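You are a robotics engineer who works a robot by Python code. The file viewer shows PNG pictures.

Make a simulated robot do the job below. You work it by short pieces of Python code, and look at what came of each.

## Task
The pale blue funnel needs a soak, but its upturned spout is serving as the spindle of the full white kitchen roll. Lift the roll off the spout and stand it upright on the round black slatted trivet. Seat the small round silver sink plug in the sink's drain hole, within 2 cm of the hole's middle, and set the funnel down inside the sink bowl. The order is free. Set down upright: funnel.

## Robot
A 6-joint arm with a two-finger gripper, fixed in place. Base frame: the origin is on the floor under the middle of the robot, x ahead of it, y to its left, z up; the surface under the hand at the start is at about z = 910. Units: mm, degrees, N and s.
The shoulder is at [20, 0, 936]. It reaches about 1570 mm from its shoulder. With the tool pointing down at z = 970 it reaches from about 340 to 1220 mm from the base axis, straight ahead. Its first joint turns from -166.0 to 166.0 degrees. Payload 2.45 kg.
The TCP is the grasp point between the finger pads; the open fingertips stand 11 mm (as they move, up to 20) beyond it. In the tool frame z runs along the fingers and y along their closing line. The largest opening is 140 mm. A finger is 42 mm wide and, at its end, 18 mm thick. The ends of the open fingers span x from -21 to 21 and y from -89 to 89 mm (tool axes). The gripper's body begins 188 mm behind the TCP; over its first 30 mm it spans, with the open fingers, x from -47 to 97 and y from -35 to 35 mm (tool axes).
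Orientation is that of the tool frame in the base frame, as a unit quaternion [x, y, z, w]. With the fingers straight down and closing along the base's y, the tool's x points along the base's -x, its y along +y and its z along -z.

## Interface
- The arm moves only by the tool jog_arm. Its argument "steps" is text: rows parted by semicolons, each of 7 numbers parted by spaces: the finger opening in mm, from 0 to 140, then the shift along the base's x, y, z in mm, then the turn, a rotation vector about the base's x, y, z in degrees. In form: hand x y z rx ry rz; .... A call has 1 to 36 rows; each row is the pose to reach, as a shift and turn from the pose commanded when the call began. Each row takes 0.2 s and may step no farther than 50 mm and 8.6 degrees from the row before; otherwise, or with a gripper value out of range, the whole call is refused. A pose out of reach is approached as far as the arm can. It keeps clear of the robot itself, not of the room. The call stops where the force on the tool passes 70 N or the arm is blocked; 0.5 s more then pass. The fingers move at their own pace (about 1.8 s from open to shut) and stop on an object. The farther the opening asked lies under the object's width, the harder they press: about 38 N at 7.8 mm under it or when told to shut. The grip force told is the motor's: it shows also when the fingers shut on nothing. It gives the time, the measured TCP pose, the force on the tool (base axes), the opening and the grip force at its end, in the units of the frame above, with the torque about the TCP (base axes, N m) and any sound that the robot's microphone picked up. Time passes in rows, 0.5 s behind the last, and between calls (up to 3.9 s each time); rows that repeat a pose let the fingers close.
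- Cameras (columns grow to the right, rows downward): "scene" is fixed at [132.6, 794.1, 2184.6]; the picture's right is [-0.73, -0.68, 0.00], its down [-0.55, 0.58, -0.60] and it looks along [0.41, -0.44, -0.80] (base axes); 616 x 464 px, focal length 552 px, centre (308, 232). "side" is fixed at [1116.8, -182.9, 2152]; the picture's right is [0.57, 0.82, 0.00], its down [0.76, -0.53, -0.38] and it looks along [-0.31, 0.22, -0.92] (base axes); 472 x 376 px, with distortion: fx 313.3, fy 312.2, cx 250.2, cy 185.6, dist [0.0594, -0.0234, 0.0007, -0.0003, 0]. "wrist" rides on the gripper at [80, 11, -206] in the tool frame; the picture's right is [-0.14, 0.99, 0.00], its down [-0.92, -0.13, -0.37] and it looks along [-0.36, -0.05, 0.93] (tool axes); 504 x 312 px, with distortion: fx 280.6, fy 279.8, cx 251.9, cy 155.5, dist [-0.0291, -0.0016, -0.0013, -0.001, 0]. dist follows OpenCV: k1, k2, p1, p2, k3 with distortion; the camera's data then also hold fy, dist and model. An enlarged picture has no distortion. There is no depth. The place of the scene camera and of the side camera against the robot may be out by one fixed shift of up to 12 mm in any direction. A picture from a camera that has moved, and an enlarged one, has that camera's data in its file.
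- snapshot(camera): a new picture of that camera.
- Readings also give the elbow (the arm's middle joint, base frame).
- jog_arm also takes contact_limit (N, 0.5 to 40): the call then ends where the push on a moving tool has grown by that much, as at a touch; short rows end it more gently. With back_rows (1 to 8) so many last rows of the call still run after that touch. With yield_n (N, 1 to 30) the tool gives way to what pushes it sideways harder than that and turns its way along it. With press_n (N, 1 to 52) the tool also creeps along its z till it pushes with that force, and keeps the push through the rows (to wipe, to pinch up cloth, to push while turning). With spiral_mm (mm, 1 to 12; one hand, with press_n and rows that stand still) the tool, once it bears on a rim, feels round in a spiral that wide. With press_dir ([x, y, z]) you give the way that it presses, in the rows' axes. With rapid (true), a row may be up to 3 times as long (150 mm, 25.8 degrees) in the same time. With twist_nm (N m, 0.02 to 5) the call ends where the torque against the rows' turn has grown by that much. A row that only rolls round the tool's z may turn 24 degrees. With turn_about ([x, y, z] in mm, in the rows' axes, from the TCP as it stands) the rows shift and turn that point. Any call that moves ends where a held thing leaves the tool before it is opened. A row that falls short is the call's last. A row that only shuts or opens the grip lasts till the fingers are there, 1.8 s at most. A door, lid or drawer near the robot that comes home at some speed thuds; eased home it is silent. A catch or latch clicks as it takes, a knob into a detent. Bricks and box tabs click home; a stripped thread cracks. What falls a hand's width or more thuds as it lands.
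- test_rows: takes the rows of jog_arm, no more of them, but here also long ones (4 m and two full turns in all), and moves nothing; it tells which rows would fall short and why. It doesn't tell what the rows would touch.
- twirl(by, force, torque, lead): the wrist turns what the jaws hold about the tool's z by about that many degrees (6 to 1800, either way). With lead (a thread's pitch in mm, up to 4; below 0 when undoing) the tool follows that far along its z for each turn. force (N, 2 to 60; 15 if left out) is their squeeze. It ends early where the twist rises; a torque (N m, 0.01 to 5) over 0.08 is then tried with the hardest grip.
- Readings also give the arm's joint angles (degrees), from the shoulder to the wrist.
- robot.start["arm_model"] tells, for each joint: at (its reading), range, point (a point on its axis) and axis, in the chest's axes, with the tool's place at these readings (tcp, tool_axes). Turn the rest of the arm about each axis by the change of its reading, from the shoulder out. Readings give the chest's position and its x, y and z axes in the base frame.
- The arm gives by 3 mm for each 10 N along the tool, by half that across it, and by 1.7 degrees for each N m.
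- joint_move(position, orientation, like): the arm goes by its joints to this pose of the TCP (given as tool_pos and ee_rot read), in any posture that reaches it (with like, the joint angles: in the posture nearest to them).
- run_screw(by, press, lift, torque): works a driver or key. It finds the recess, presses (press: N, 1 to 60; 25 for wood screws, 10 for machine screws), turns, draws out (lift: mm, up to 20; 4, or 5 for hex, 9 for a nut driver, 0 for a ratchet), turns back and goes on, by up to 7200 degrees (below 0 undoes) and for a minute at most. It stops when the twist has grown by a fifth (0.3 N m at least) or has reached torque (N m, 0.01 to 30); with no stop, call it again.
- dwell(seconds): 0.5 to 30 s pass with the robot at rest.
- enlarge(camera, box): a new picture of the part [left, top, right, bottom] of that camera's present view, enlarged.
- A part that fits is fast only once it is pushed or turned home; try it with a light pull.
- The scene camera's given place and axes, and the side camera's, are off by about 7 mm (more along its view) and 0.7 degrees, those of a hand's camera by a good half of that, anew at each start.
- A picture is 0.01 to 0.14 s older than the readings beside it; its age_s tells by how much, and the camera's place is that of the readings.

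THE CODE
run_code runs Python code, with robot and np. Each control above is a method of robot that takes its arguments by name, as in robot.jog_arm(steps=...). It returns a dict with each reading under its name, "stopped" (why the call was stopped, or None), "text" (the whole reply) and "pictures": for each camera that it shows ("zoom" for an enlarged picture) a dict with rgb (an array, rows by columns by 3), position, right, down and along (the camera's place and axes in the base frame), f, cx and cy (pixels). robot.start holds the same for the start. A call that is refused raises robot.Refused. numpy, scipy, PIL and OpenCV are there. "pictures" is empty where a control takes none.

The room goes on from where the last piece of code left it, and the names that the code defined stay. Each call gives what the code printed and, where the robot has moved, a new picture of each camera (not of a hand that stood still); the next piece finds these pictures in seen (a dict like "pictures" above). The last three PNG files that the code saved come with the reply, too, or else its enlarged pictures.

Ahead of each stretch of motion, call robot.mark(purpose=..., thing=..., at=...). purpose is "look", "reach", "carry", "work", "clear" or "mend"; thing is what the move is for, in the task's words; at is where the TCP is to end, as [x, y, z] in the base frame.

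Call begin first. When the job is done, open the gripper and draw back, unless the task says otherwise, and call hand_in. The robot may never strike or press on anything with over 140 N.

Request:
begin()

```text
The code runs in /workdir/runs/start0.
time: 0.0
tool_pos: [787.8, -82.7, 1243.2]
ee_rot: [0.0, 1.0, 0.0, -0.001]
force: [0.0, 0.1, 0.1]
ft_torque: [-0.01, 0.02, 0.03]
opening: 140.1
grasp_force: 0.0
joint angles: [6.1, 14.5, 0.0, 84.5, 0.0, 81.0, -6.1]
elbow: [240.6, -24.6, 1604.1]
chest position: [-0.4, 0.3, 935.4]
chest axes: [[1.0, -0.0002, -0.0001], [0.0002, 1.0, 0.0], [0.0001, 0.0, 1.0]]
at 0 s; pictures: scene, wrist, side
```

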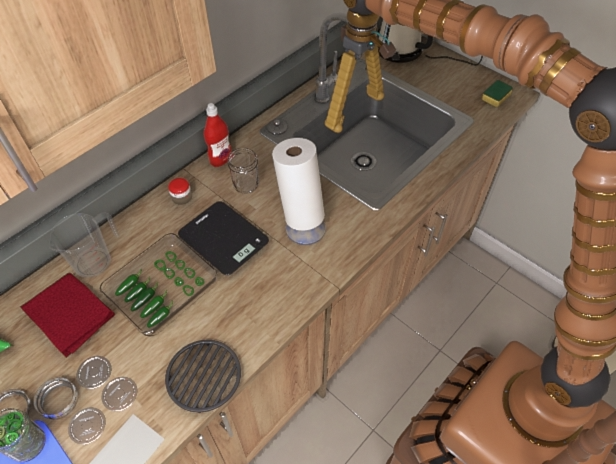

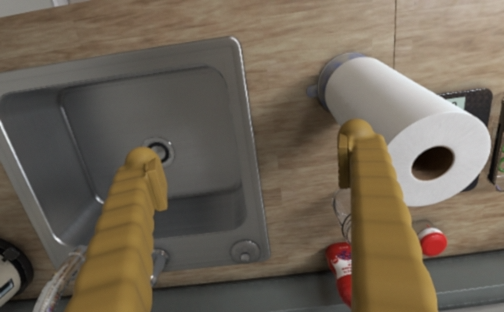

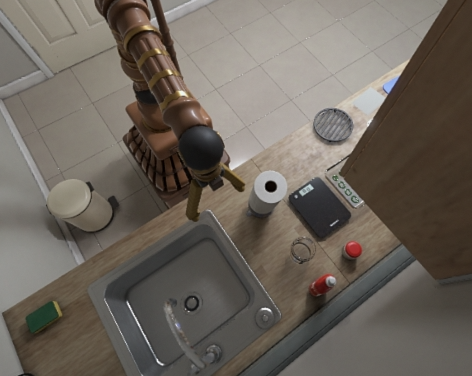

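```python
import numpy as np, cv2
from PIL import Image
S=robot.start
print(S.keys())
for k,v in S['pictures'].items():
    print(k,{a:b for a,b in v.items() if a!='rgb'})
print(S['arm_model'])
def save(p,n): Image.fromarray(p['rgb'] if isinstance(p,dict) else p).save(n)
Z={}
for n,cam,box in [('a','scene',[240,120,380,260]),('b','scene',[250,90,420,200]),('c','scene',[140,320,270,430])]:
    r=robot.enlarge(camera=cam,box=box); Z[n]=r['pictures']['zoom']; print({a:b for a,b in Z[n].items() if a!='rgb'},Z[n]['rgb'].shape); save(Z[n],n+'.png')
```

```text
dict_keys(['stopped', 'text', 'time', 'tool_pos', 'ee_rot', 'force', 'ft_torque', 'opening', 'grasp_force', 'joint angles', 'elbow', 'chest position', 'chest axes', 'pictures', 'arm_model'])
scene {'position': array([ 132.6,  794.1, 2184.6]), 'right': array([-0.7289, -0.6846,  0.    ]), 'down': array([-0.5487,  0.5842, -0.598 ]), 'along': array([ 0.4094, -0.4359, -0.8015]), 'f': 551.6, 'cx': 308.0, 'cy': 232.0, 'age_s': 0.104}
wrist {'position': array([ 707.8,  -71.4, 1449.6]), 'right': array([ 0.139 ,  0.9903, -0.0016]), 'down': array([ 0.9205, -0.1287,  0.3688]), 'along': array([ 0.3651, -0.0528, -0.9295]), 'f': 280.6, 'cx': 251.9, 'cy': 155.5, 'fy': 279.8, 'dist': array([-0.0291, -0.0016, -0.0013, -0.001 ,  0.    ]), 'model': 'radial', 'age_s': 0.111}
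side {'position': array([1116.8, -182.9, 2152. ]), 'right': array([0.568, 0.823, 0.   ]), 'down': array([ 0.7611, -0.5253, -0.3806]), 'along': array([-0.3132,  0.2162, -0.9247]), 'f': 313.3, 'cx': 250.2, 'cy': 185.6, 'fy': 312.2, 'dist': array([ 0.0594, -0.0234,  0.0007, -0.0003,  0.    ]), 'model': 'radial', 'age_s': 0.109}
{'at': [6.13, 14.47, 0.0, 84.54, -0.01, 80.99, -6.11], 'range': [[-164.0, 164.0], [-84.0, 118.0], [0.0, 0.0], [2.0, 147.0], [-164.0, 164.0], [-115.0, 115.0], [-172.0, 172.0]], 'point': [[19.9, 0.0, -216.9], [19.9, 0.0, 0.3], [72.1, -5.6, 203.6], [240.0, -23.6, 666.1], [420.4, -43.0, 686.0], [787.6, -82.4, 627.5], [787.6, -82.4, 557.5]], 'axis': [[0.0001, 0.0, -1.0], [0.1067, 0.9943, 0.0], [0.0, 0.0, 0.0], [0.1067, 0.9943, 0.0], [0.982, -0.1054, -0.1565], [0.1067, 0.9943, -0.0001], [0.0001, -0.0001, -1.0]], 'slides': [False, False, False, False, False, False, False], 'tcp': [787.7, -82.5, 307.5], 'tool_axes': [[-1.0, 0.0003, -0.0001], [0.0003, 1.0, -0.0001], [0.0001, -0.0001, -1.0]]}
{'position': array([ 132.6,  794.1, 2184.6]), 'right': array([-0.7289, -0.6846,  0.    ]), 'down': array([-0.5487,  0.5842, -0.598 ]), 'along': array([ 0.4094, -0.4359, -0.8015]), 'f': 1828.3, 'cx': 301.4, 'cy': 371.2, 'age_s': 0.104} (464, 616, 3)
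{'position': array([ 132.6,  794.1, 2184.6]), 'right': array([-0.7289, -0.6846,  0.    ]), 'down': array([-0.5487,  0.5842, -0.598 ]), 'along': array([ 0.4094, -0.4359, -0.8015]), 'f': 1998.9, 'cx': 210.2, 'cy': 547.2, 'age_s': 0.104} (464, 616, 3)
{'position': array([ 132.6,  794.1, 2184.6]), 'right': array([-0.7289, -0.6846,  0.    ]), 'down': array([-0.5487,  0.5842, -0.598 ]), 'along': array([ 0.4094, -0.4359, -0.8015]), 'f': 2326.9, 'cx': 742.5, 'cy': -371.2, 'age_s': 0.104} (464, 616, 3)
at 0 s; pictures: a.png, b.png, c.png
```

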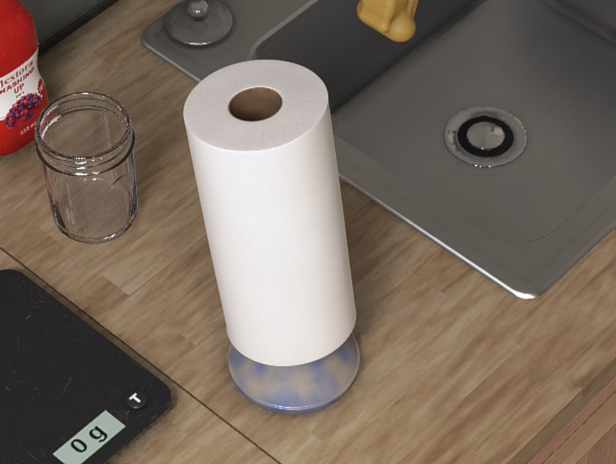

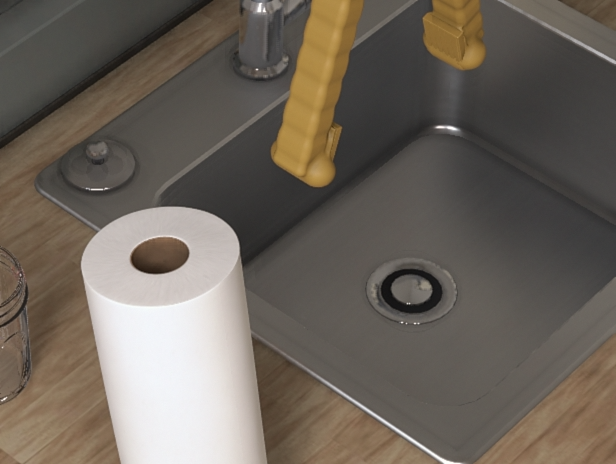

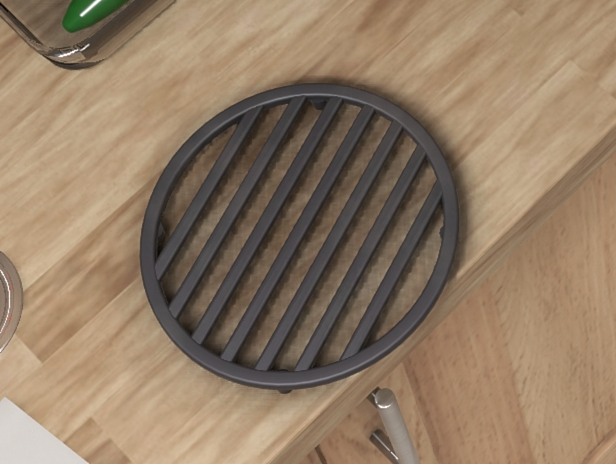

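```python
for n,cam,box in [('d','side',[220,150,320,240]),('e','side',[160,270,290,370]),('f','side',[290,85,380,165])]:
    r=robot.enlarge(camera=cam,box=box); Z[n]=r['pictures']['zoom']; print({a:b for a,b in Z[n].items() if a!='rgb'},Z[n]['rgb'].shape); save(Z[n],n+'.png')
```

```text
{'position': array([1116.8, -182.9, 2152. ]), 'right': array([0.568, 0.823, 0.   ]), 'down': array([ 0.7611, -0.5253, -0.3806]), 'along': array([-0.3132,  0.2162, -0.9247]), 'f': 1307.4, 'cx': 153.7, 'cy': 148.9, 'age_s': 0.109} (376, 472, 3)
{'position': array([1116.8, -182.9, 2152. ]), 'right': array([0.568, 0.823, 0.   ]), 'down': array([ 0.7611, -0.5253, -0.3806]), 'along': array([-0.3132,  0.2162, -0.9247]), 'f': 1146.9, 'cx': 327.0, 'cy': -298.1, 'age_s': 0.109} (376, 472, 3)
{'position': array([1116.8, -182.9, 2152. ]), 'right': array([0.568, 0.823, 0.   ]), 'down': array([ 0.7611, -0.5253, -0.3806]), 'along': array([-0.3132,  0.2162, -0.9247]), 'f': 1475.7, 'cx': -160.2, 'cy': 472.7, 'age_s': 0.109} (376, 472, 3)
at 0 s; pictures: d.png, e.png, f.png
```

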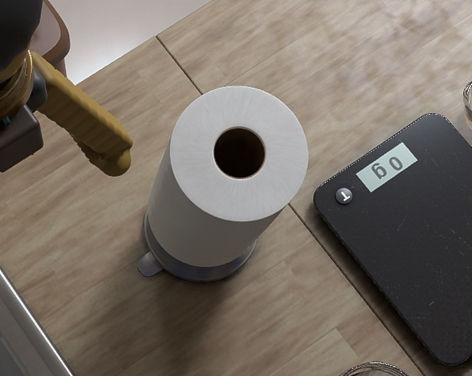

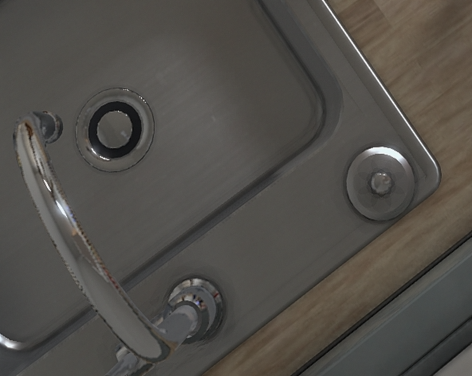

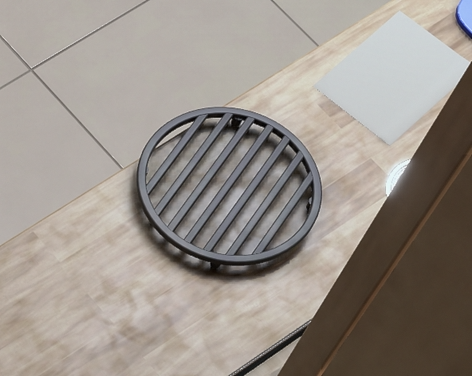

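```python
for n,cam,box in [('g','wrist',[290,35,504,220]),('h','wrist',[205,220,290,280]),('i','wrist',[115,120,200,180])]:
    r=robot.enlarge(camera=cam,box=box); Z[n]=r['pictures']['zoom']; print({a:b for a,b in Z[n].items() if a!='rgb'},Z[n]['rgb'].shape); save(Z[n],n+'.png')
```

```text
{'position': array([ 707.8,  -71.4, 1449.6]), 'right': array([ 0.139 ,  0.9903, -0.0016]), 'down': array([ 0.9205, -0.1287,  0.3688]), 'along': array([ 0.3651, -0.0528, -0.9295]), 'f': 457.7, 'cx': 67.0, 'cy': 203.2, 'age_s': 0.111} (313, 504, 3)
{'position': array([ 707.8,  -71.4, 1449.6]), 'right': array([ 0.139 ,  0.9903, -0.0016]), 'down': array([ 0.9205, -0.1287,  0.3688]), 'along': array([ 0.3651, -0.0528, -0.9295]), 'f': 1435.2, 'cx': 274.2, 'cy': -331.8, 'age_s': 0.111} (313, 504, 3)
{'position': array([ 707.8,  -71.4, 1449.6]), 'right': array([ 0.139 ,  0.9903, -0.0016]), 'down': array([ 0.9205, -0.1287,  0.3688]), 'along': array([ 0.3651, -0.0528, -0.9295]), 'f': 1449.3, 'cx': 741.6, 'cy': 184.2, 'age_s': 0.111} (313, 504, 3)
at 0 s; pictures: g.png, h.png, i.png
```

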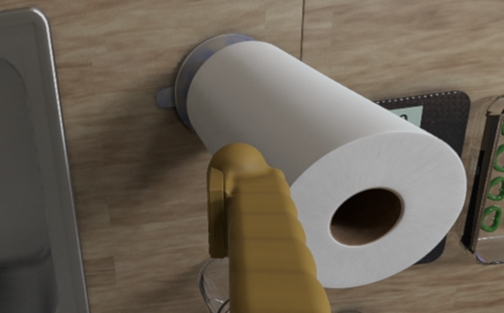

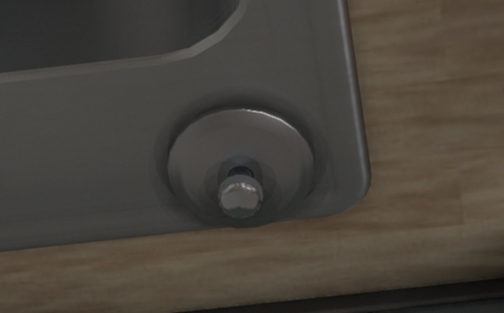

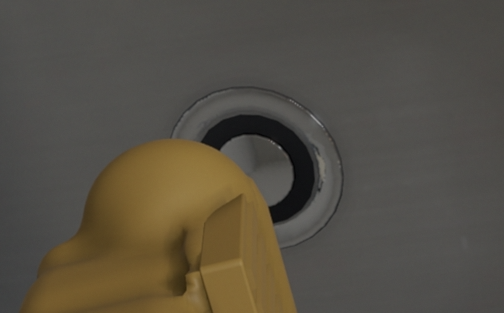

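```python
def ray(p,u,v):
    x=(u-p['cx'])/p['f']; y=(v-p['cy'])/p.get('fy',p['f'])
    if 'dist' in p and p['dist'] is not None:
        K=np.array([[p['f'],0,p['cx']],[0,p.get('fy',p['f']),p['cy']],[0,0,1]])
        x,y=cv2.undistortPoints(np.array([[[u,v]]],float),K,np.array(p['dist']))[0,0]
    d=x*np.array(p['right'])+y*np.array(p['down'])+np.array(p['along'])
    return np.array(p['position'],float),d/np.linalg.norm(d)
def atz(p,u,v,z):
    o,d=ray(p,u,v); return o+d*(z-o[2])/d[2]
def tri(*obs):
    A=np.zeros((3,3));b=np.zeros(3);R=[ray(*o) for o in obs]
    for o,d in R:
        M=np.eye(3)-np.outer(d,d);A+=M;b+=M@o
    X=np.linalg.solve(A,b)
    return X.round(1),[round(float(np.linalg.norm(np.cross(X-o,d))),1) for o,d in R]
def proj(p,X):
    X=np.atleast_2d(X)-np.array(p['position']); c=np.stack([X@p['right'],X@p['down'],X@p['along']],1)
    x=c[:,0]/c[:,2];y=c[:,1]/c[:,2]
    if 'dist' in p and p['dist'] is not None:
        k1,k2,p1,p2,k3=p['dist'];r2=x*x+y*y;f=1+k1*r2+k2*r2*r2+k3*r2**3
        x,y=x*f+2*p1*x*y+p2*(r2+2*x*x),y*f+p1*(r2+2*y*y)+2*p2*x*y
    return np.stack([x*p['f']+p['cx'],y*p.get('fy',p['f'])+p['cy']],1)
np.set_printoptions(suppress=True,precision=1,linewidth=150)
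print('roll top',tri((Z['a'],255.5,104),(Z['d'],239.5,152.5),(Z['g'],367,216)))
print('roll top',tri((Z['a'],255.5,104),(Z['d'],239.5,152.5)))
print('plug knob',tri((Z['b'],97,149),(Z['e'],380.5,183),(Z['h'],240,198)))
print('plug disc',tri((Z['b'],98,165),(Z['e'],380.5,183),(Z['h'],241,165)))
print('drain',tri((Z['b'],411.5,290.5),(Z['e'],114.5,129.5),(Z['i'],256,168)))
print('trivet',tri((Z['c'],300,235),(Z['f'],229.5,185)))
print('tab',tri((Z['d'],146,266),(Z['g'],161,98)))
P=S['pictures']
print('sink corner front-left',tri((P['scene'],377,209),(P['side'],210,210),(P['wrist'],237,37)))
print('sink corner back-left',tri((P['scene'],261,131),(P['side'],281,318),(P['wrist'],270,261)))
for n,cam,box in [('j','scene',[270,195,345,255]),('k','side',[240,180,300,228]),('l','wrist',[295,45,380,115])]:
    r=robot.enlarge(camera=cam,box=box); Z[n]=r['pictures']['zoom']; save(Z[n],n+'.png')
```

```text
roll top (array([ 837.1,   93.8, 1196. ]), [2.1, 3.1, 3.9])
roll top (array([ 834.9,   95.5, 1196.1]), [1.2, 1.2])
plug knob (array([1154.8, -146.2,  940.7]), [3.4, 2.3, 5.0])
plug disc (array([1155. , -146.1,  920.3]), [2.7, 2.5, 4.7])
drain (array([ 939.5, -357.9,  746.6]), [1.1, 0.9, 2.0])
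trivet (array([666.5, 591.7, 922.8]), [0.0, 0.0])
tab (array([800.8,  23.4, 931.6]), [2.8, 2.8])
sink corner front-left (array([691.5, -95.4, 916.1]), [2.8, 3.6, 1.0])
sink corner back-left (array([1186.7,  -96. ,  918.1]), [5.7, 0.5, 5.8])
at 0 s; pictures: j.png, k.png, l.png
```

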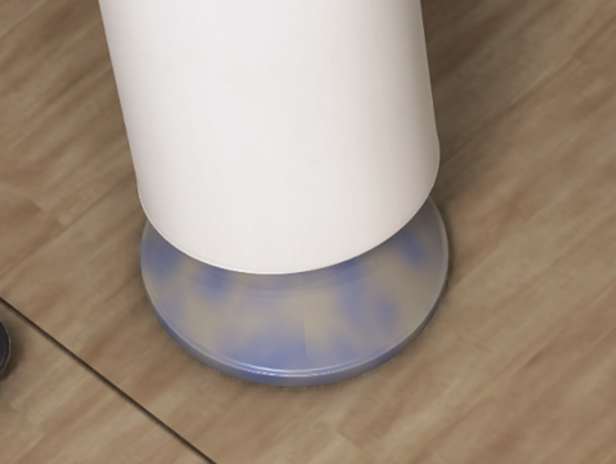

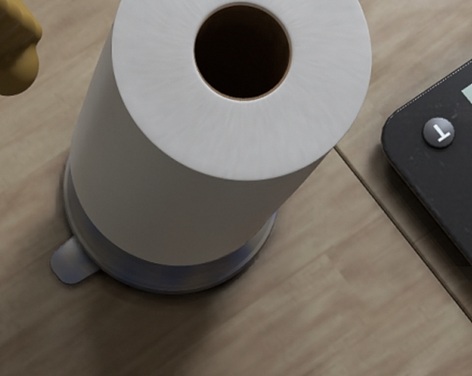

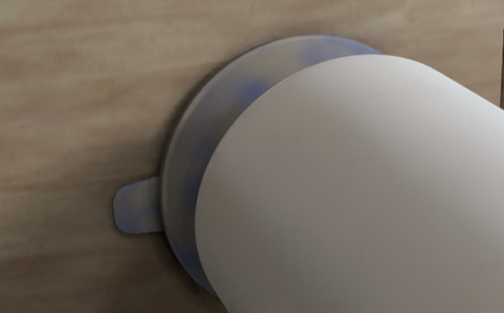

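```python
for n,cam,box in [('m','scene',[290,0,430,110]),('n','side',[140,280,250,376]),('o','wrist',[0,210,190,312])]:
    r=robot.enlarge(camera=cam,box=box); Z[n]=r['pictures']['zoom']; save(Z[n],n+'.png')
```

```text
at 0 s; pictures: m.png, n.png, o.png
```

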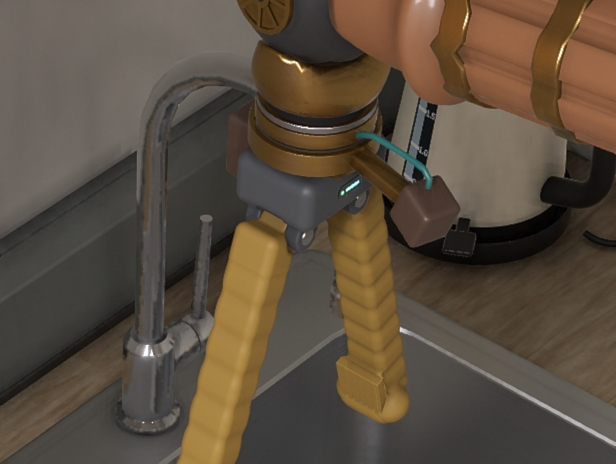

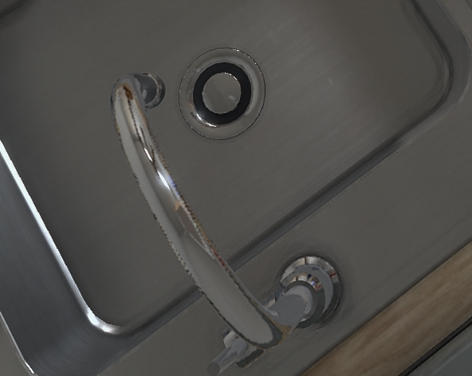

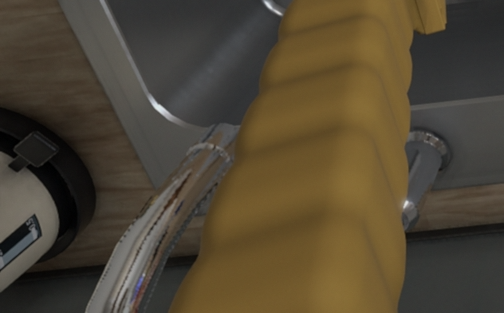

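```python
print('tap base',tri((Z['m'],148,415),(Z['n'],308,288),(Z['o'],430,150)))
print('tap outlet',tri((Z['n'],150,90),(Z['o'],225,130)))
print('tap outlet',tri((Z['n'],150,90),(Z['m'],338,308)))
print('lever top',tri((Z['n'],213,369),(Z['m'],206,217)))
print('cab corner',tri((P['scene'],216,71),(P['side'],437,279)))
print('cab corner2',tri((P['scene'],216,71),(P['side'],339,172)))
from scipy.optimize import least_squares
def circ(p,pts,z):
    X=np.array([atz(p,u,v,z)[:2] for u,v in pts])
    r=least_squares(lambda q:np.linalg.norm(X-q[:2],axis=1)-q[2],[*X.mean(0),40])
    return r.x.round(1),np.abs(r.fun).max().round(1)
print('roll top a',circ(Z['a'],[(184,108),(256,59),(328,100),(256,150),(205,76),(310,132)],1196))
print('roll top d',circ(Z['d'],[(170,152),(239,86),(308,152),(240,221)],1196))
print('roll top g',circ(Z['g'],[(466,185),(395,131),(340,288),(291,186),(430,250)],1196))
print('core a',circ(Z['a'],[(229,105),(256,87),(283,103),(256,121)],1196))
for z in (950,960,970,980):
    print(z,'roll bot j',circ(Z['j'],[(140,205),(190,255),(270,274),(350,260),(410,220),(439,165)],z),
      'k',circ(Z['k'],[(70,195),(100,242),(170,266),(230,254),(270,220)],z),
      'l',circ(Z['l'],[(195,230),(215,155),(270,90),(330,60),(385,54),(215,295)],z))
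for z in (910,915,920):
    print(z,'funnel j',circ(Z['j'],[(141,260),(165,335),(225,374),(290,386),(370,368),(430,310),(449,245)],z),
      'k',circ(Z['k'],[(64,185),(75,235),(115,280),(170,295),(230,280),(270,237)],z),
      'l',circ(Z['l'],[(160,195),(180,120),(240,57),(310,35),(370,47),(185,275)],z))
for z in (925,930):
  print('trivet',circ(Z['c'],[(141,250),(320,83),(459,220),(285,388),(190,135),(415,330)],z),circ(Z['f'],[(137,175),(215,107),(322,195),(240,265)],z))
print('plug',circ(Z['e'],[(346,183),(380,147),(415,183),(381,220)],920),circ(Z['h'],[(168,165),(243,109),(314,165),(200,210)],920),circ(Z['b'],[(60,166),(136,163),(97,191)],920))
print('knob',circ(Z['h'],[(218,196),(240,176),(263,196),(240,219)],938))
print('drain',circ(Z['e'],[(76,130),(114,88),(154,129),(114,172)],747),circ(Z['e'],[(89,130),(114,102),(141,129),(114,158)],747),circ(Z['e'],[(97,130),(114,111),(132,129),(114,149)],747))
for pt in [(377,209),(474,120),(261,131),(386,75)]: print(atz(P['scene'],*pt,915))
for pt in [(213,63),(243,215),(60,88),(0,95),(228,40),(250,232)]: print(atz(P['wrist'],*pt,915))
```

```text
tap base (array([1142.4, -353.3,  919.4]), [1.0, 1.9, 1.6])
tap outlet (array([ 950.9, -357.8, 1118.7]), [3.1, 3.1])
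tap outlet (array([ 956.2, -351.9, 1123.6]), [3.5, 3.5])
lever top (array([1144.2, -419.4, 1074.3]), [1.0, 1.0])
cab corner (array([1203.6,  153.7, 1345.4]), [118.6, 118.6])
cab corner2 (array([ 969. ,  196.2, 1424.3]), [1.9, 1.9])
roll top a (array([835.4,  95.6,  50.9]), np.float64(3.9))
roll top d (array([833.5,  94.6,  56.1]), np.float64(1.6))
roll top g (array([839. ,  93.2,  52.2]), np.float64(3.0))
core a (array([835.5,  95.9,  19.2]), np.float64(1.2))
950 roll bot j (array([815.6,  83.9,  58.7]), np.float64(1.0)) k (array([790.9, 101.2,  58.3]), np.float64(1.1)) l (array([812.1, 105.4,  60.3]), np.float64(0.8))
960 roll bot j (array([810.1,  89.7,  58.2]), np.float64(1.0)) k (array([793.6,  98.8,  57.9]), np.float64(1.1)) l (array([810. , 101.8,  59.1]), np.float64(0.8))
970 roll bot j (array([804.5,  95.4,  57.7]), np.float64(1.0)) k (array([796.3,  96.5,  57.4]), np.float64(1.1)) l (array([807.9,  98.3,  57.9]), np.float64(0.7))
980 roll bot j (array([799. , 101.2,  57.3]), np.float64(1.0)) k (array([799. ,  94.1,  56.9]), np.float64(1.0)) l (array([805.8,  94.7,  56.6]), np.float64(0.7))
910 funnel j (array([797.4,  96.9,  57.7]), np.float64(1.6)) k (array([793.8,  98.9,  57.6]), np.float64(0.4)) l (array([804.8,  98.7,  59.7]), np.float64(0.3))
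915 funnel j (array([794.8,  99.6,  57.5]), np.float64(1.6)) k (array([795.1,  97.8,  57.4]), np.float64(0.4)) l (array([803.9,  97.1,  59.2]), np.float64(0.3))
920 funnel j (array([792.1, 102.4,  57.3]), np.float64(1.5)) k (array([796.4,  96.7,  57.1]), np.float64(0.4)) l (array([803. ,  95.5,  58.6]), np.float64(0.3))
trivet (array([668. , 589.6,  90.2]), np.float64(0.8)) (array([666.3, 590.8,  90.4]), np.float64(0.4))
trivet (array([665.9, 590.4,  89.8]), np.float64(0.8)) (array([668.1, 587.7,  90.1]), np.float64(0.4))
plug (array([1153.9, -144. ,   33.8]), np.float64(0.4)) (array([1158. , -150.7,   32.9]), np.float64(0.9)) (array([1154.8, -143.3,   35. ]), np.float64(0.0))
knob (array([1160.2, -151.1,   11.2]), np.float64(1.1))
drain (array([ 939.6, -356.4,   45.1]), np.float64(0.3)) (array([ 939.9, -356.6,   30. ]), np.float64(0.2)) (array([ 939.7, -357.2,   20.3]), np.float64(0.2))
[690.3 -98.4 915. ]
[ 695.4 -625.7  915. ]
[1182.   -94.9  915. ]
[1062.7 -611.6  915. ]
[ 728.6 -146.5  915. ]
[1057.7 -141.5  915. ]
[ 731. -443.  915.]
[ 725.9 -566.7  915. ]
[ 693.9 -112.9  915. ]
[1105.8 -132.6  915. ]
at 0 s; pictures: none, as the robot has not moved
```

```python
for n,cam,box in [('p','scene',[305,30,405,140]),('q','side',[170,150,260,228]),('r','scene',[258,130,348,255])]:
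    r=robot.enlarge(camera=cam,box=box); Z[n]=r['pictures']['zoom']; save(cv2.resize(Z[n]['rgb'],None,fx=2,fy=2,interpolation=cv2.INTER_CUBIC),n+'.png')
```

```text
at 0 s; pictures: p.png, q.png, r.png
```

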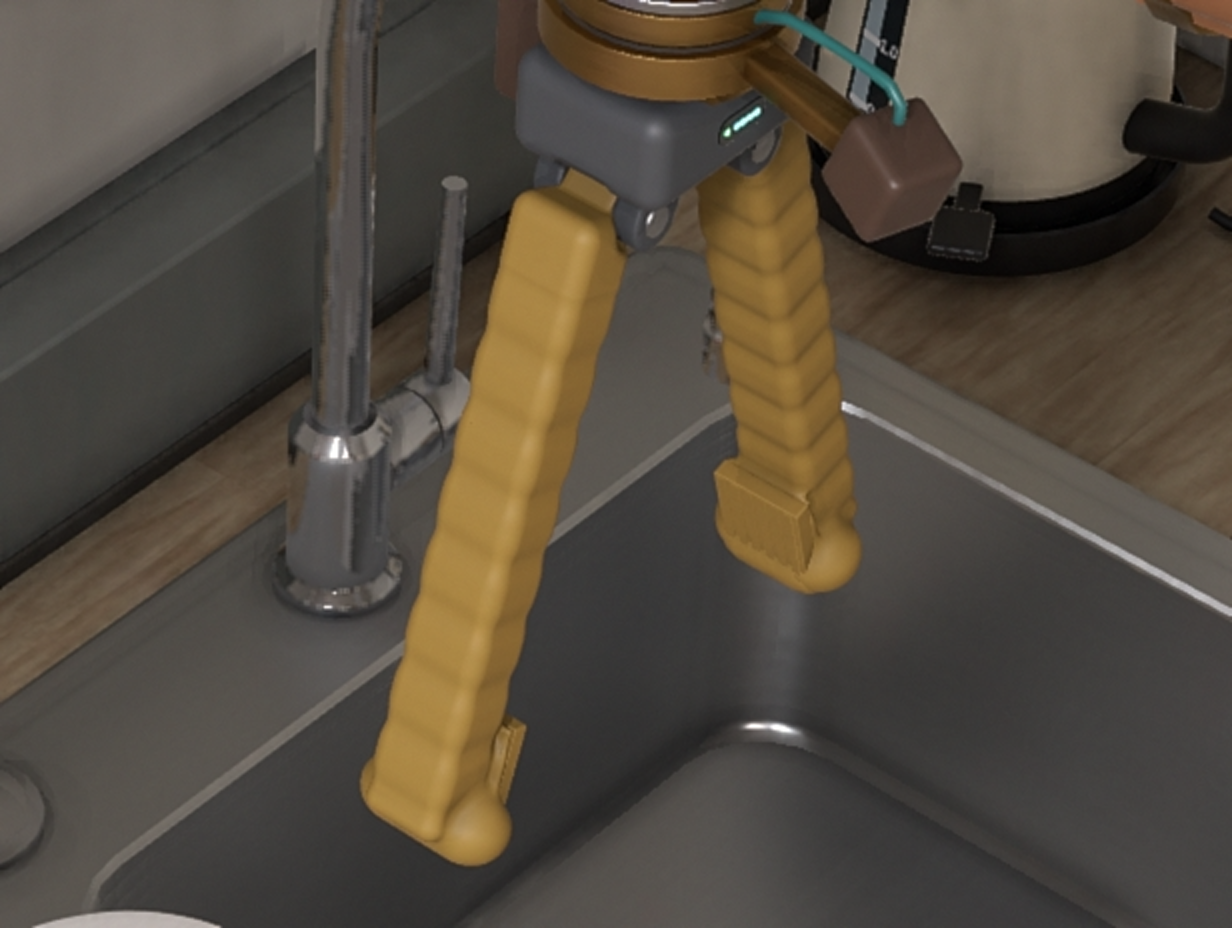

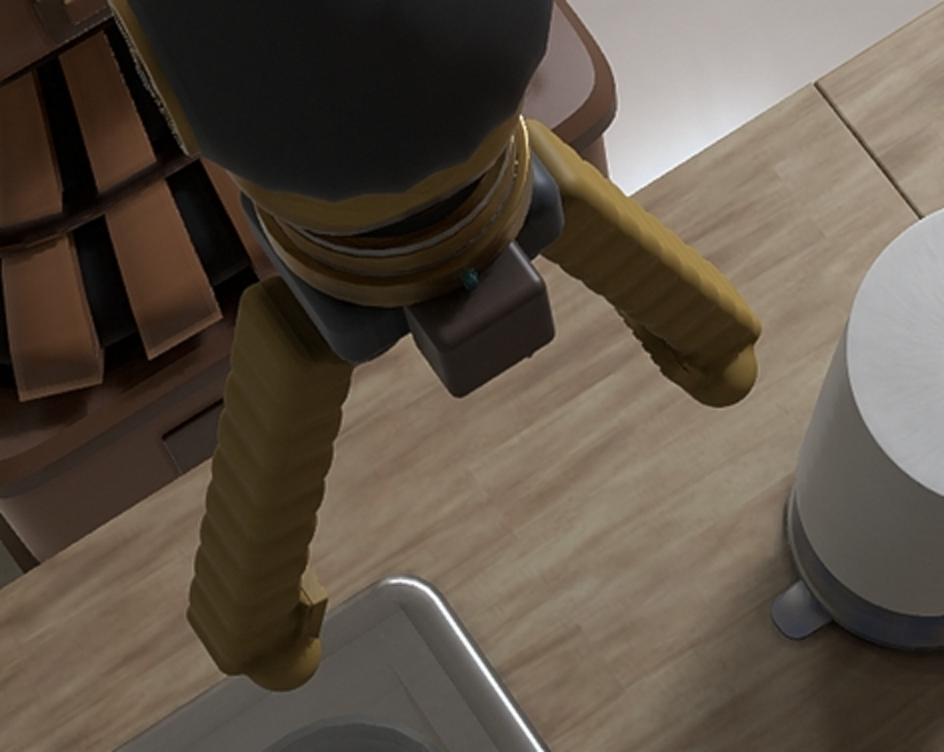

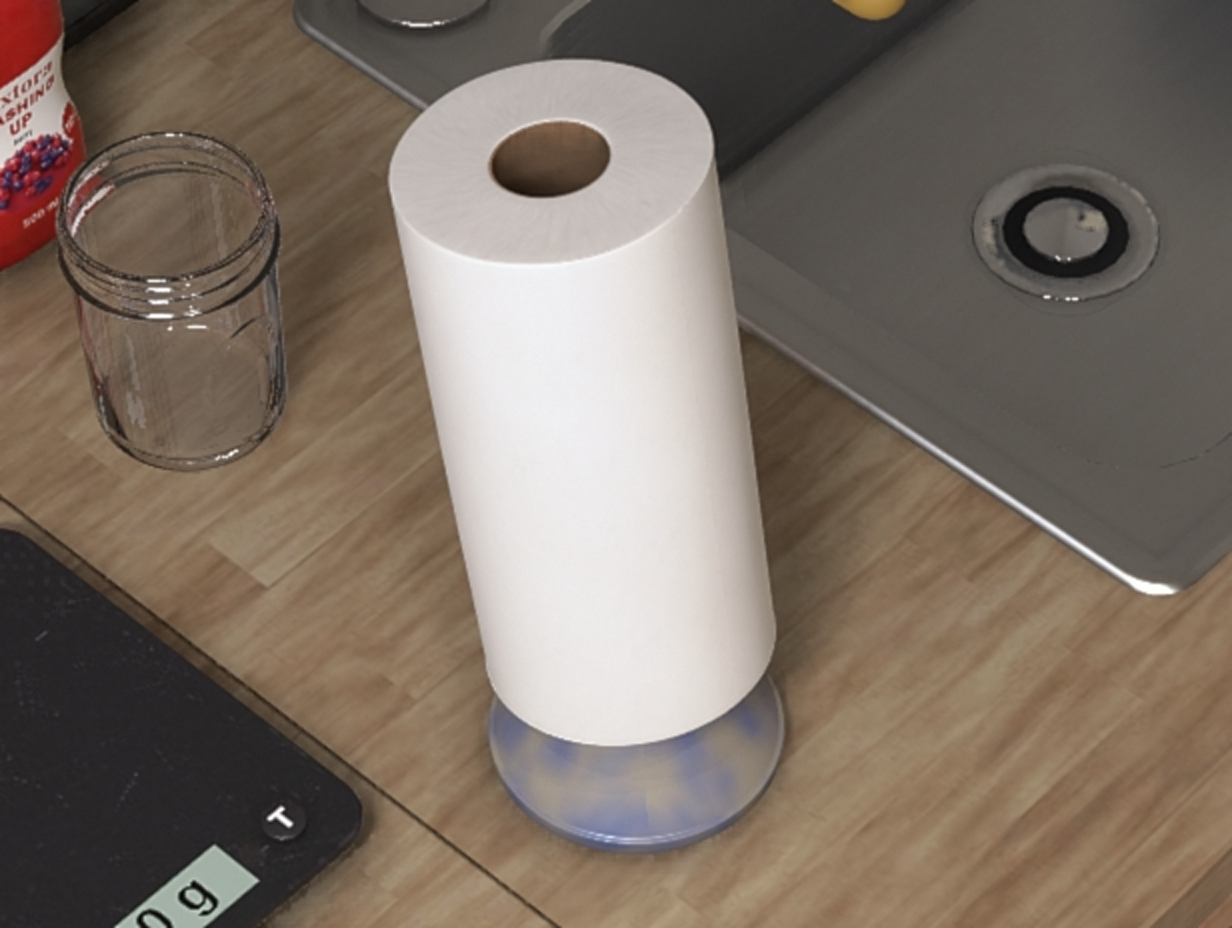

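```python
from scipy.spatial.transform import Rotation as Rot
def atx(p,u,v,x):
    o,d=ray(p,u,v); return o+d*(x-o[0])/d[0]
T0=np.array(S['tool_pos'])
print('sphere centres (scene, x=-10)',atx(Z['p'],470/2,824/2,T0[0]-10)-T0,atx(Z['p'],822/2,553/2,T0[0]-10)-T0)
print('pins',atx(Z['p'],655/2,222/2,T0[0]-24)-T0,atx(Z['p'],762/2,150/2,T0[0]-24)-T0)
print('pad',atx(Z['p'],797/2,515/2,T0[0]-19)-T0,atx(Z['p'],805/2,572/2,T0[0]-19)-T0,atx(Z['p'],716/2,472/2,T0[0]+19)-T0)
print('sphere centres (side, x=+10)',atx(Z['q'],282/2,652/2,T0[0]+10)-T0,atx(Z['q'],720/2,370/2,T0[0]+10)-T0)
print('sph wrist/scene',tri((Z['p'],470/2,824/2),(Z['g'],238,171))[0]-T0,tri((Z['p'],470/2,824/2),(Z['g'],238,171))[1],tri((Z['p'],822/2,553/2),(Z['i'],172,225))[0]-T0)
camof={'a':0,'b':0,'c':0,'j':0,'m':0,'p':0,'r':0,'d':1,'e':1,'f':1,'k':1,'n':1,'q':1,'g':2,'h':2,'i':2,'l':2,'o':2}
def corr(p,c):
    R=Rot.from_rotvec(np.radians(c[3:])).as_matrix()
    q=dict(p); q['position']=np.array(p['position'])+c[:3]
    for k in ('right','down','along'): q[k]=R@np.array(p[k])
    return q
pts={'knob':[('b',97,149),('e',380.5,183),('h',240,198)],
 'drain':[('b',411.5,290.5),('e',114.5,129.5),('i',256,168)],
 'trivet':[('c',300,235),('f',229.5,185)],
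 'tapbase':[('m',148,415),('n',308,288),('o',430,150)],
 'lever':[('n',213,369),('m',206,217)],
 'tab':[('k',58,271),('l',114,209)],
 'btnT':[('r',283/2,820/2),('k',438,132)],
 'rolltop':[('r',550/2,158/2),('k',243,51),('g',367,216)]}
circs={'top':[('r',np.array([(389,180),(420,112),(500,70),(580,59),(670,80),(714,140),(680,210),(600,255),(520,265),(430,243)])/2),
              ('d',[(170,152),(239,86),(308,152),(240,221)]),('k',[(112,50),(140,135),(240,180),(330,145),(372,55)]),
              ('g',[(466,185),(395,131),(340,288),(291,186),(430,250)])],
       'bot':[('j',[(140,205),(190,255),(270,274),(350,260),(410,220),(439,165)]),('k',[(70,195),(100,242),(170,266),(230,254),(270,220)]),('l',[(195,230),(215,155),(270,90),(330,60),(385,54),(215,295)])],
       'fun':[('j',[(225,374),(290,386),(370,368)]),('k',[(115,280),(170,295),(230,280)])]}
names=list(pts)
def cres(p,uv,c,n,r):
    out=[]
    for u,v in uv:
        o,d=ray(p,u,v); X=o+d*((c-o)@n)/(d@n); out.append(np.linalg.norm(X-c)-r)
    return out
def res(q):
    C=q[:18].reshape(3,6); sh=q[18:21]; X=dict(zip(names,q[21:21+3*len(names)].reshape(-1,3))); e=q[21+3*len(names):]
    out=list(((C[:2,:3]-sh)/4.5).ravel())+list((C[:2,3:]/0.45).ravel())+list(C[2,:3]/2.5)+list(C[2,3:]/0.25)+list(sh/6)
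    cp={n:corr(Z[n],C[camof[n]]) for n in camof}
    for k,ob in pts.items():
        for n,u,v in ob:
            o,d=ray(cp[n],u,v); out+=list(np.cross(X[k]-o,d)/0.8)
    top=X['rolltop'];bot=e[:3];r=e[3];ax=(top-bot)/np.linalg.norm(top-bot)
    for n,uv in circs['top']: out+=list(np.array(cres(cp[n],uv,top,ax,r))/0.8)
    for n,uv in circs['bot']: out+=list(np.array(cres(cp[n],uv,bot,ax,r))/0.8)
    # fingertip spheres, symmetric about the TCP
    sx,sy,sz=e[4:7]
    for n,u,v,a,b in [('p',235,412,-1,1),('p',411,276.5,-1,-1),('q',141,326,1,-1),('q',360,185,1,1),('g',238,171,-1,1),('i',172,225,-1,-1)]:
        o,d=ray(cp[n],u,v); out+=list(np.cross(T0+[a*sx,b*sy,sz]-o,d)/1.2)
    out+=[(sx-10)/1.5,(sz-0)/1.5]
    return np.array(out)
q0=np.r_[np.zeros(21),np.concatenate([tri(*[(Z[n],u,v) for n,u,v in pts[k]])[0] for k in names]),803,96,972,56,10,79,0]
sol=least_squares(res,q0); q=sol.x
np.set_printoptions(precision=2)
C=q[:18].reshape(3,6); print(C,q[18:21],sol.cost)
X=dict(zip(names,q[21:21+3*len(names)].reshape(-1,3))); e=q[21+3*len(names):]
for k in X: print(k,X[k])
print(e); ax=X['rolltop']-e[:3]; print(np.linalg.norm(ax),ax/np.linalg.norm(ax),np.degrees(np.arccos(ax[2]/np.linalg.norm(ax))))
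ZC={n:corr(Z[n],C[camof[n]]) for n in camof}
for z in (910,915,920):
    print(z,'funnel j',circ(ZC['j'],[(141,260),(165,335),(225,374),(290,386),(370,368),(430,310),(449,245)],z),
      'k',circ(ZC['k'],[(64,185),(75,235),(115,280),(170,295),(230,280),(270,237)],z),
      'l',circ(ZC['l'],[(160,195),(180,120),(240,57),(310,35),(370,47),(185,275)],z))
```

```text
sphere centres (scene, x=-10) [-10.   82.8   4.2] [-10.  -80.9   5.9]
pins [-24.   37.5 193.8] [-24.   -7.  193.2]
pad [-19.  -51.8  42.6] [-19.  -59.8  16.3] [ 19.  -61.4  32.1]
sphere centres (side, x=+10) [ 10.  -82.5  -9.6] [10.  84.5 -6.7]
sph wrist/scene [-6.3 80.5  1.8] [1.7, 1.7] [ -3.1 -90.8  -3.9]
[[ 2.95 -2.46 -1.76  0.21  0.01 -0.29]
 [ 2.21 -0.93 -3.07  0.02  0.19 -0.21]
 [-6.8   2.71 -2.27 -0.04  0.12  0.12]] [ 2.01 -1.32 -1.88] 49.13474615103569
knob [1151.89 -146.26  934.94]
drain [ 935.17 -358.09  740.03]
trivet [667.6  591.88 922.29]
tapbase [1139.39 -354.3   912.54]
lever [1141.3  -421.72 1067.95]
tab [795.66  22.61 911.26]
btnT [852.43 229.54 930.27]
rolltop [ 833.83   94.92 1192.8 ]
[796.32  97.57 966.04  55.44  12.63  82.96   0.93]
229.85075412175127 [ 0.16 -0.01  0.99] 9.416727284679721
910 funnel j (array([794.2,  98.1,  57.5]), np.float64(1.5)) k (array([793.6,  99.1,  57.5]), np.float64(0.4)) l (array([796.1, 100.5,  59.5]), np.float64(0.3))
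915 funnel j (array([791.6, 100.8,  57.3]), np.float64(1.5)) k (array([794.9,  98. ,  57.3]), np.float64(0.4)) l (array([795.2,  98.9,  58.9]), np.float64(0.3))
920 funnel j (array([789. , 103.6,  57.1]), np.float64(1.5)) k (array([796.2,  96.8,  57. ]), np.float64(0.4)) l (array([794.3,  97.3,  58.4]), np.float64(0.3))
at 0 s; pictures: none, as the robot has not moved
```

```python
for n,cam,box in [('s','wrist',[105,140,205,220]),('t','wrist',[300,112,400,196]),('u','scene',[355,70,395,105])]:
    r=robot.enlarge(camera=cam,box=box); Z[n]=r['pictures']['zoom']; im=Z[n]['rgb'].astype(float); im=np.clip(im*(1.5 if cam=='wrist' else 1.1),0,255).astype(np.uint8); save(cv2.resize(im,None,fx=2,fy=2,interpolation=cv2.INTER_CUBIC),n+'.png')
```

```text
at 0 s; pictures: s.png, t.png, u.png
```

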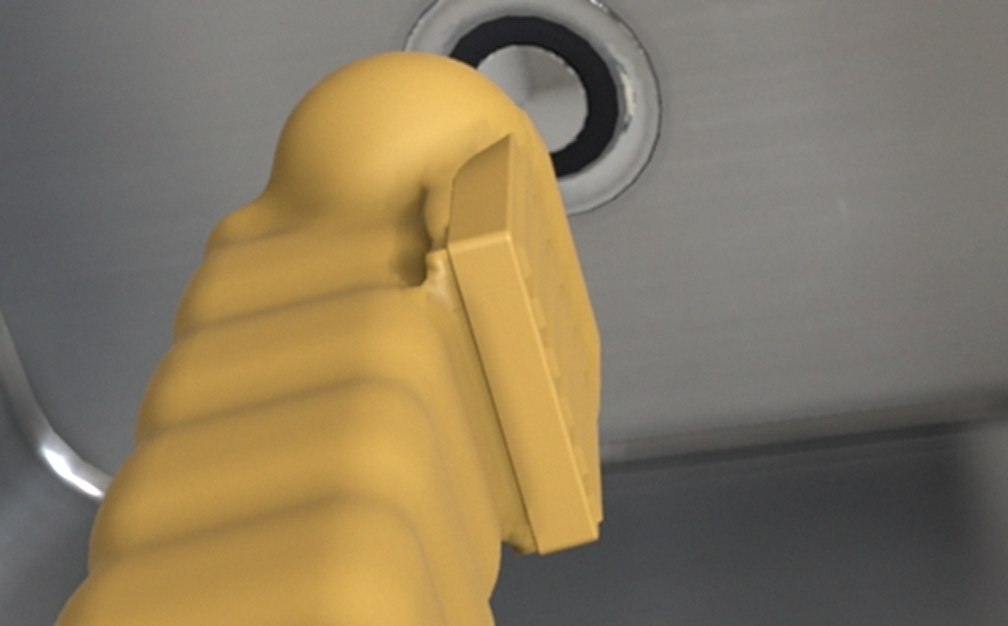

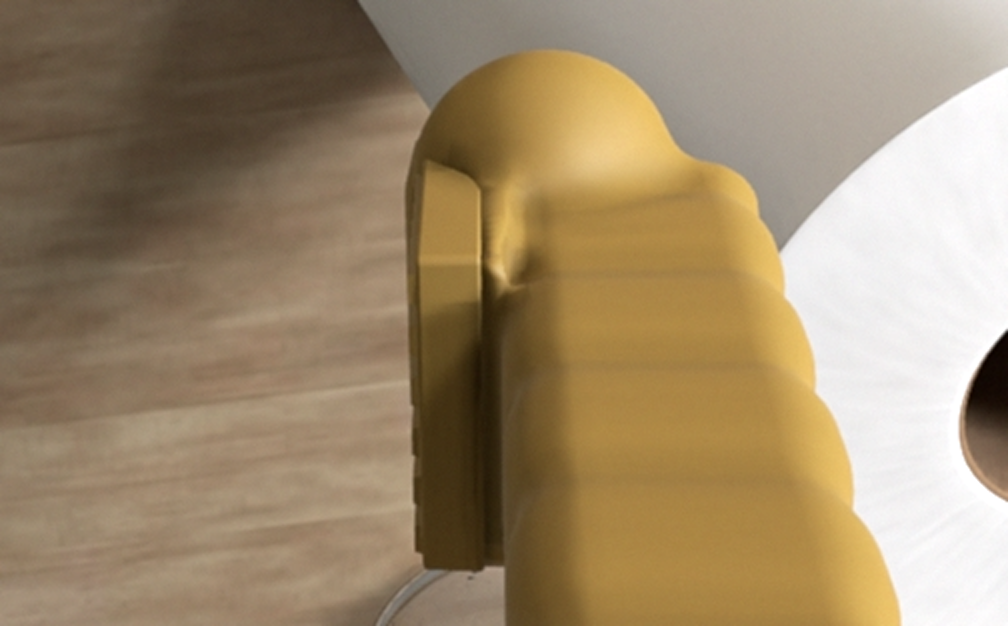

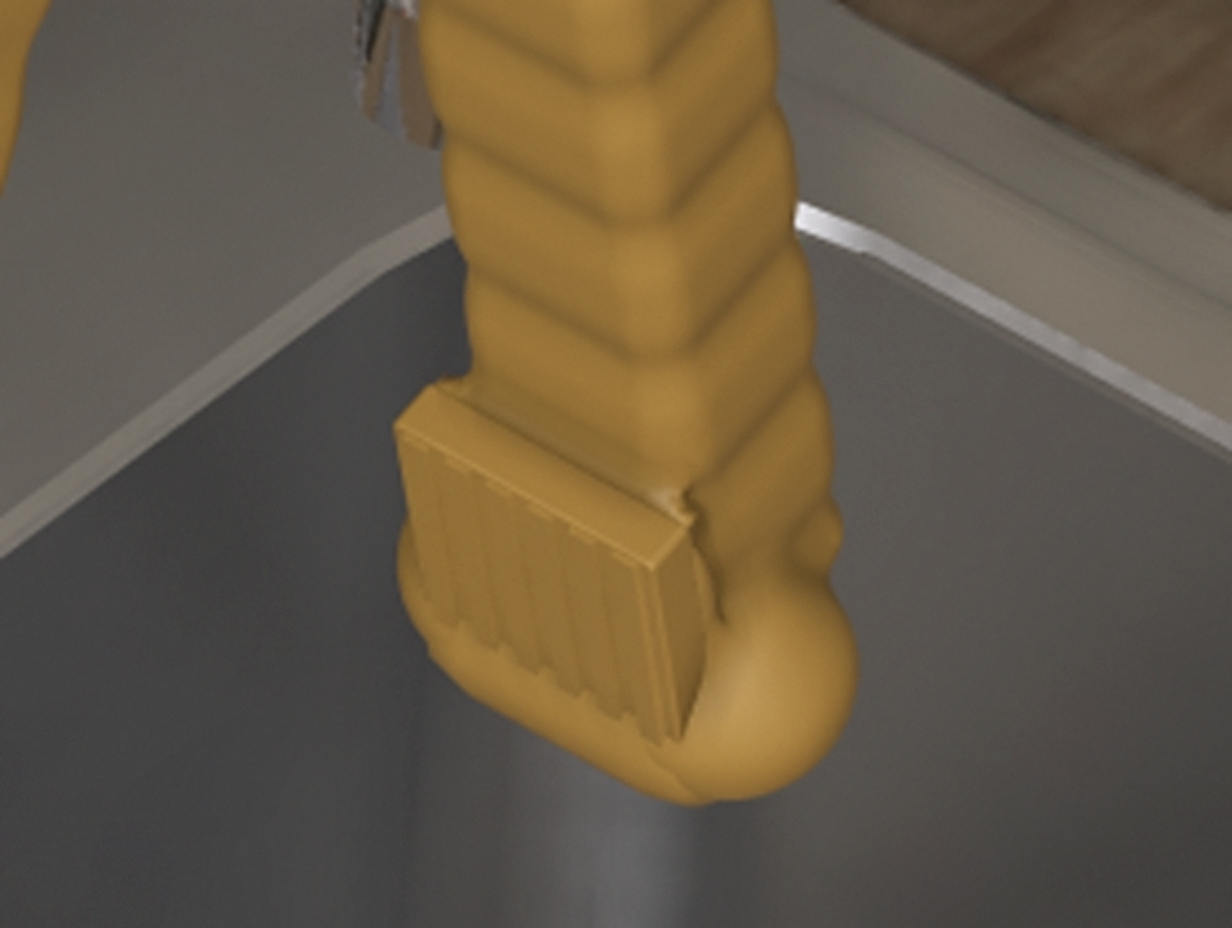

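```python
camof.update(s=2,t=2,u=0)
for lab,zz in (('raw',Z),('corr',{n:corr(Z[n],C[camof[n]]) for n in camof})):
  print(lab)
  for nm,a,b in [('top near',(510,234),(652,568)),('top far',(597,537),(397,428)),('bot near',(511,134),(682,738))]:
    r=tri((zz['s'],a[0]/2,a[1]/2),(zz['u'],b[0]/2,b[1]/2)); print(nm,r[0]-T0,r[1])
  for hw in (15,17,19):
    print(hw,'L',[ (atx(zz['s'],u/2,v/2,T0[0]+s*hw)-T0).round(1) for u,v,s in [(510,234,-1),(597,537,1),(511,134,-1)]],'R',[(atx(zz['t'],u/2,v/2,T0[0]+s*hw)-T0).round(1) for u,v,s in [(420,262,-1),(424,568,1),(425,160,-1)]])
```

```text
raw
top near [ -7.  -68.9  24.7] [0.1, 0.1]
top far [ 25.9 -69.6  23.5] [0.6, 0.6]
bot near [ -7.8 -76.7  -0.4] [0.1, 0.1]
15 L [array([-15. , -60. ,  44.8]), array([ 15. , -60.7,  43.4]), array([-15. , -68. ,  20.2])] R [array([-15. ,  55.6,  46.1]), array([15. , 55.8, 44.1]), array([-15. ,  63.2,  21.1])]
17 L [array([-17. , -57.8,  49.8]), array([ 17. , -62.3,  40. ]), array([-17. , -65.6,  25.9])] R [array([-17. ,  54.2,  51.1]), array([17. , 56.7, 40.6]), array([-17. ,  61.6,  26.8])]
19 L [array([-19. , -55.6,  54.7]), array([ 19. , -63.8,  36.5]), array([-19. , -63.1,  31.6])] R [array([-19. ,  52.9,  56. ]), array([19. , 57.7, 37.2]), array([-19. ,  60. ,  32.5])]
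corr
top near [-15.  -63.9  26.6] [0.7, 0.7]
top far [ 17.8 -65.1  24.8] [0.3, 0.3]
bot near [-15.6 -71.8   1.6] [0.8, 0.8]
15 L [array([-15. , -64.9,  25. ]), array([ 15. , -63.2,  29. ]), array([-15. , -73.9,  -2.3])] R [array([-15. ,  63.3,  25.8]), array([15. , 62. , 29.2]), array([-15. ,  71.8,  -2.3])]
17 L [array([-17. , -62.7,  30. ]), array([ 17. , -64.7,  25.6]), array([-17. , -71.4,   3.4])] R [array([-17. ,  61.9,  30.8]), array([17. , 62.9, 25.7]), array([-17. ,  70.2,   3.5])]
19 L [array([-19. , -60.5,  35. ]), array([ 19. , -66.3,  22.1]), array([-19. , -69. ,   9.2])] R [array([-19. ,  60.5,  35.7]), array([19. , 63.9, 22.3]), array([-19. ,  68.6,   9.2])]
at 0 s; pictures: none, as the robot has not moved
```

```python
from scipy.interpolate import PchipInterpolator, CubicSpline
R0=Rot.from_quat([0,1,0,0])
cmd={'p':np.array(S['tool_pos'],float),'R':Rot.from_quat(S['ee_rot']),'g':140.}
def rv(x=0,y=0,z=0): return Rot.from_rotvec(np.radians([x,y,z]))
def rows_of(poses):
    return '; '.join(' '.join('%.2f'%v for v in [g,*(p-cmd['p']),*np.degrees((R*cmd['R'].inv()).as_rotvec())]) for p,R,g in poses)
def path(wps,step=40,astep=6,ease=True,nmin=2):
    P_=[cmd['p']]+[np.array(w[0],float) for w in wps]; Rs=[cmd['R']]+[w[1] for w in wps]; G=[cmd['g']]+[w[2] for w in wps]
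    V=np.array([np.degrees((R*cmd['R'].inv()).as_rotvec()) for R in Rs]); P_=np.array(P_)
    d=np.maximum(np.linalg.norm(np.diff(P_,axis=0),axis=1)/step,np.linalg.norm(np.diff(V,axis=0),axis=1)/astep); s=np.r_[0,np.cumsum(np.maximum(d,1e-3))]
    f=PchipInterpolator(s,np.c_[P_,V,G])
    ss=np.linspace(0,s[-1],600); F=f(ss)
    L=np.r_[0,np.cumsum(np.maximum(np.linalg.norm(np.diff(F[:,:3],axis=0),axis=1)/step,np.linalg.norm(np.diff(F[:,3:6],axis=0),axis=1)/astep)+1e-9)]
    n=max(nmin,int(np.ceil(L[-1]+(2 if ease else 0))))
    w=np.ones(n)
    if ease:
        for i,a in enumerate((0.35,0.7)):
            if i<n: w[i]=min(w[i],a); w[n-1-i]=min(w[n-1-i],a)
    u=np.cumsum(w)/w.sum()*L[-1]
    out=[]
    for x in f(np.interp(u,L,ss)): out.append((x[:3],rv(*x[3:6])*cmd['R'],float(np.clip(x[6],0,140))))
    return out
def go(poses,**kw):
    r=robot.jog_arm(steps=rows_of(poses),**kw)
    if r['stopped']:
        cmd.update(p=np.array(r['tool_pos'],float),R=Rot.from_quat(r['ee_rot']),g=poses[-1][2])
    else: cmd.update(p=np.array(poses[-1][0],float),R=poses[-1][1],g=poses[-1][2])
    print(len(poses),'rows |',r['text'].replace('\n',' | ')); print('cmd',cmd['p'],'err',np.array(r['tool_pos'])-cmd['p'])
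    return r
def test(poses): print(robot.test_rows(steps=rows_of(poses))['text'])
# hand camera correction, kept in the tool frame
Rt0=Rot.from_quat(S['ee_rot']); wc_t=Rt0.inv().apply(C[2,:3]); wc_r=Rt0.inv().apply(C[2,3:])
def fix(p,cam,R=None):
    if cam=='wrist':
        R=R or cmd['R']; return corr(p,np.r_[R.apply(wc_t),R.apply(wc_r)])
    return corr(p,C[0 if cam=='scene' else 1])
def zoom(n,cam,box,k=2,gain=1.0):
    r=robot.enlarge(camera=cam,box=box); p=fix(r['pictures']['zoom'],cam)
    im=cv2.resize(np.clip(p['rgb']*gain,0,255).astype(np.uint8),None,fx=k,fy=k,interpolation=cv2.INTER_CUBIC)
    p.update(rgb=im,f=p['f']*k,cx=(p['cx']+.5)*k-.5,cy=(p['cy']+.5)*k-.5); ZC[n]=p; save(im,n+'.png'); return p
top=X['rolltop'].copy(); bot=e[:3].copy(); axr=(top-bot)/np.linalg.norm(top-bot)
def align(a):
    v=np.cross([0,0,1],a); return Rot.from_rotvec(v/np.linalg.norm(v)*np.arccos(a[2]))
Rroll=align(axr)*R0
pre=top+axr*32
ps=path([((818,10,1252),rv(0,5,0)*R0,140),(top+axr*47+[0,-8,0],Rroll,140),(pre,Rroll,140)],step=35)
for p,R,g in ps: print(p)
robot.mark(purpose='reach',thing='white kitchen roll',at=list(top-axr*44))
r=go(ps)
```

```text
[ 791.31  -72.19 1245.48]
[ 798.34  -50.96 1248.86]
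[ 808.32  -20.33 1251.38]
[ 818.14   10.45 1252.  ]
[ 828.87   40.87 1250.21]
[ 838.91   71.08 1244.81]
[ 840.97   90.17 1234.61]
[ 839.05   94.55 1224.36]
8 rows | time: 2.1 | tool_pos: [839.2, 93.9, 1224.8] | ee_rot: [0.0, 0.997, 0.005, -0.08] | force: [-0.1, -0.5, -0.2] | ft_torque: [0.02, 0.04, 0.01] | opening: 140.1 | grasp_force: 0.0 | joint angles: [-6.0, 23.5, 0.0, 73.4, 1.5, 92.2, 6.0] | elbow: [337.9, 34.7, 1556.7] | joints allow a turn about the tool's z of: [160.0, -170.0] | chest position: [-0.4, 0.3, 935.4] | chest axes: [[1.0, -0.0002, -0.0001], [0.0002, 1.0, 0.0], [0.0001, 0.0, 1.0]]
cmd [ 839.05   94.55 1224.36] err [ 0.15 -0.65  0.44]
at 2 s; pictures: scene, wrist, side
```

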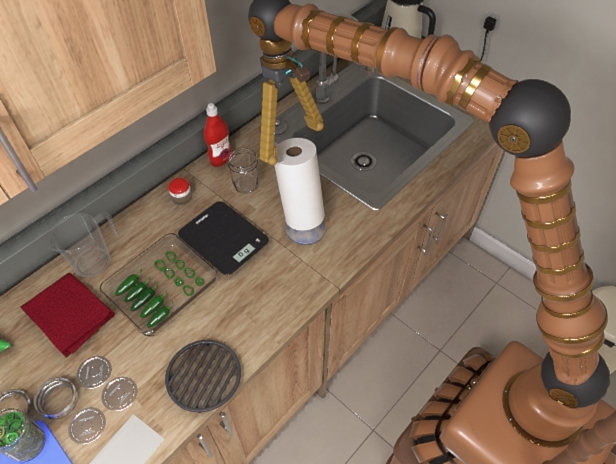

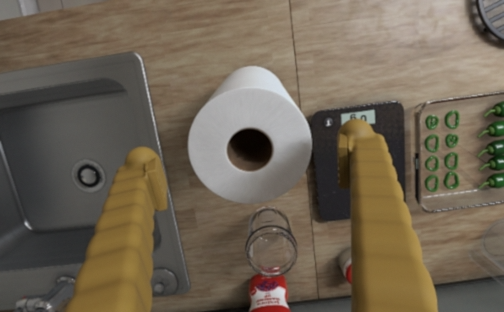

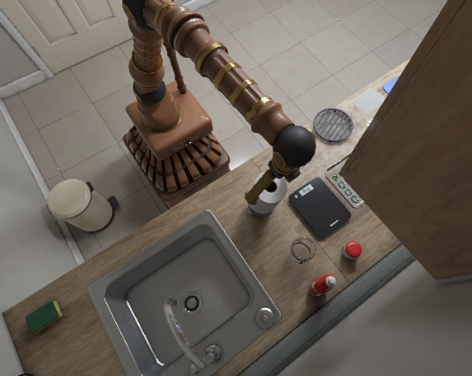

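```python
def ring(c,n,r,k=72):
    n=np.array(n,float);n/=np.linalg.norm(n);a=np.cross(n,[0,1,0]);a/=np.linalg.norm(a);b=np.cross(n,a);t=np.linspace(0,2*np.pi,k)
    return np.array(c)+r*(np.outer(np.cos(t),a)+np.outer(np.sin(t),b))
def draw(n,curves,col=(0,255,0)):
    im=ZC[n]['rgb'].copy()
    for c in curves:
        for u,v in proj(ZC[n],c): cv2.circle(im,(int(round(u)),int(round(v))),1,col,-1)
    save(im,n+'.png')
zoom('w1','wrist',[130,55,370,210]); draw('w1',[ring(top,axr,55.4),ring(top,axr,20.5),ring(bot,axr,55.4)])
zoom('w2','wrist',[40,140,140,210])
zoom('s1','scene',[295,10,400,110])
```

```text
at 2 s; pictures: w1.png, w2.png, s1.png
```

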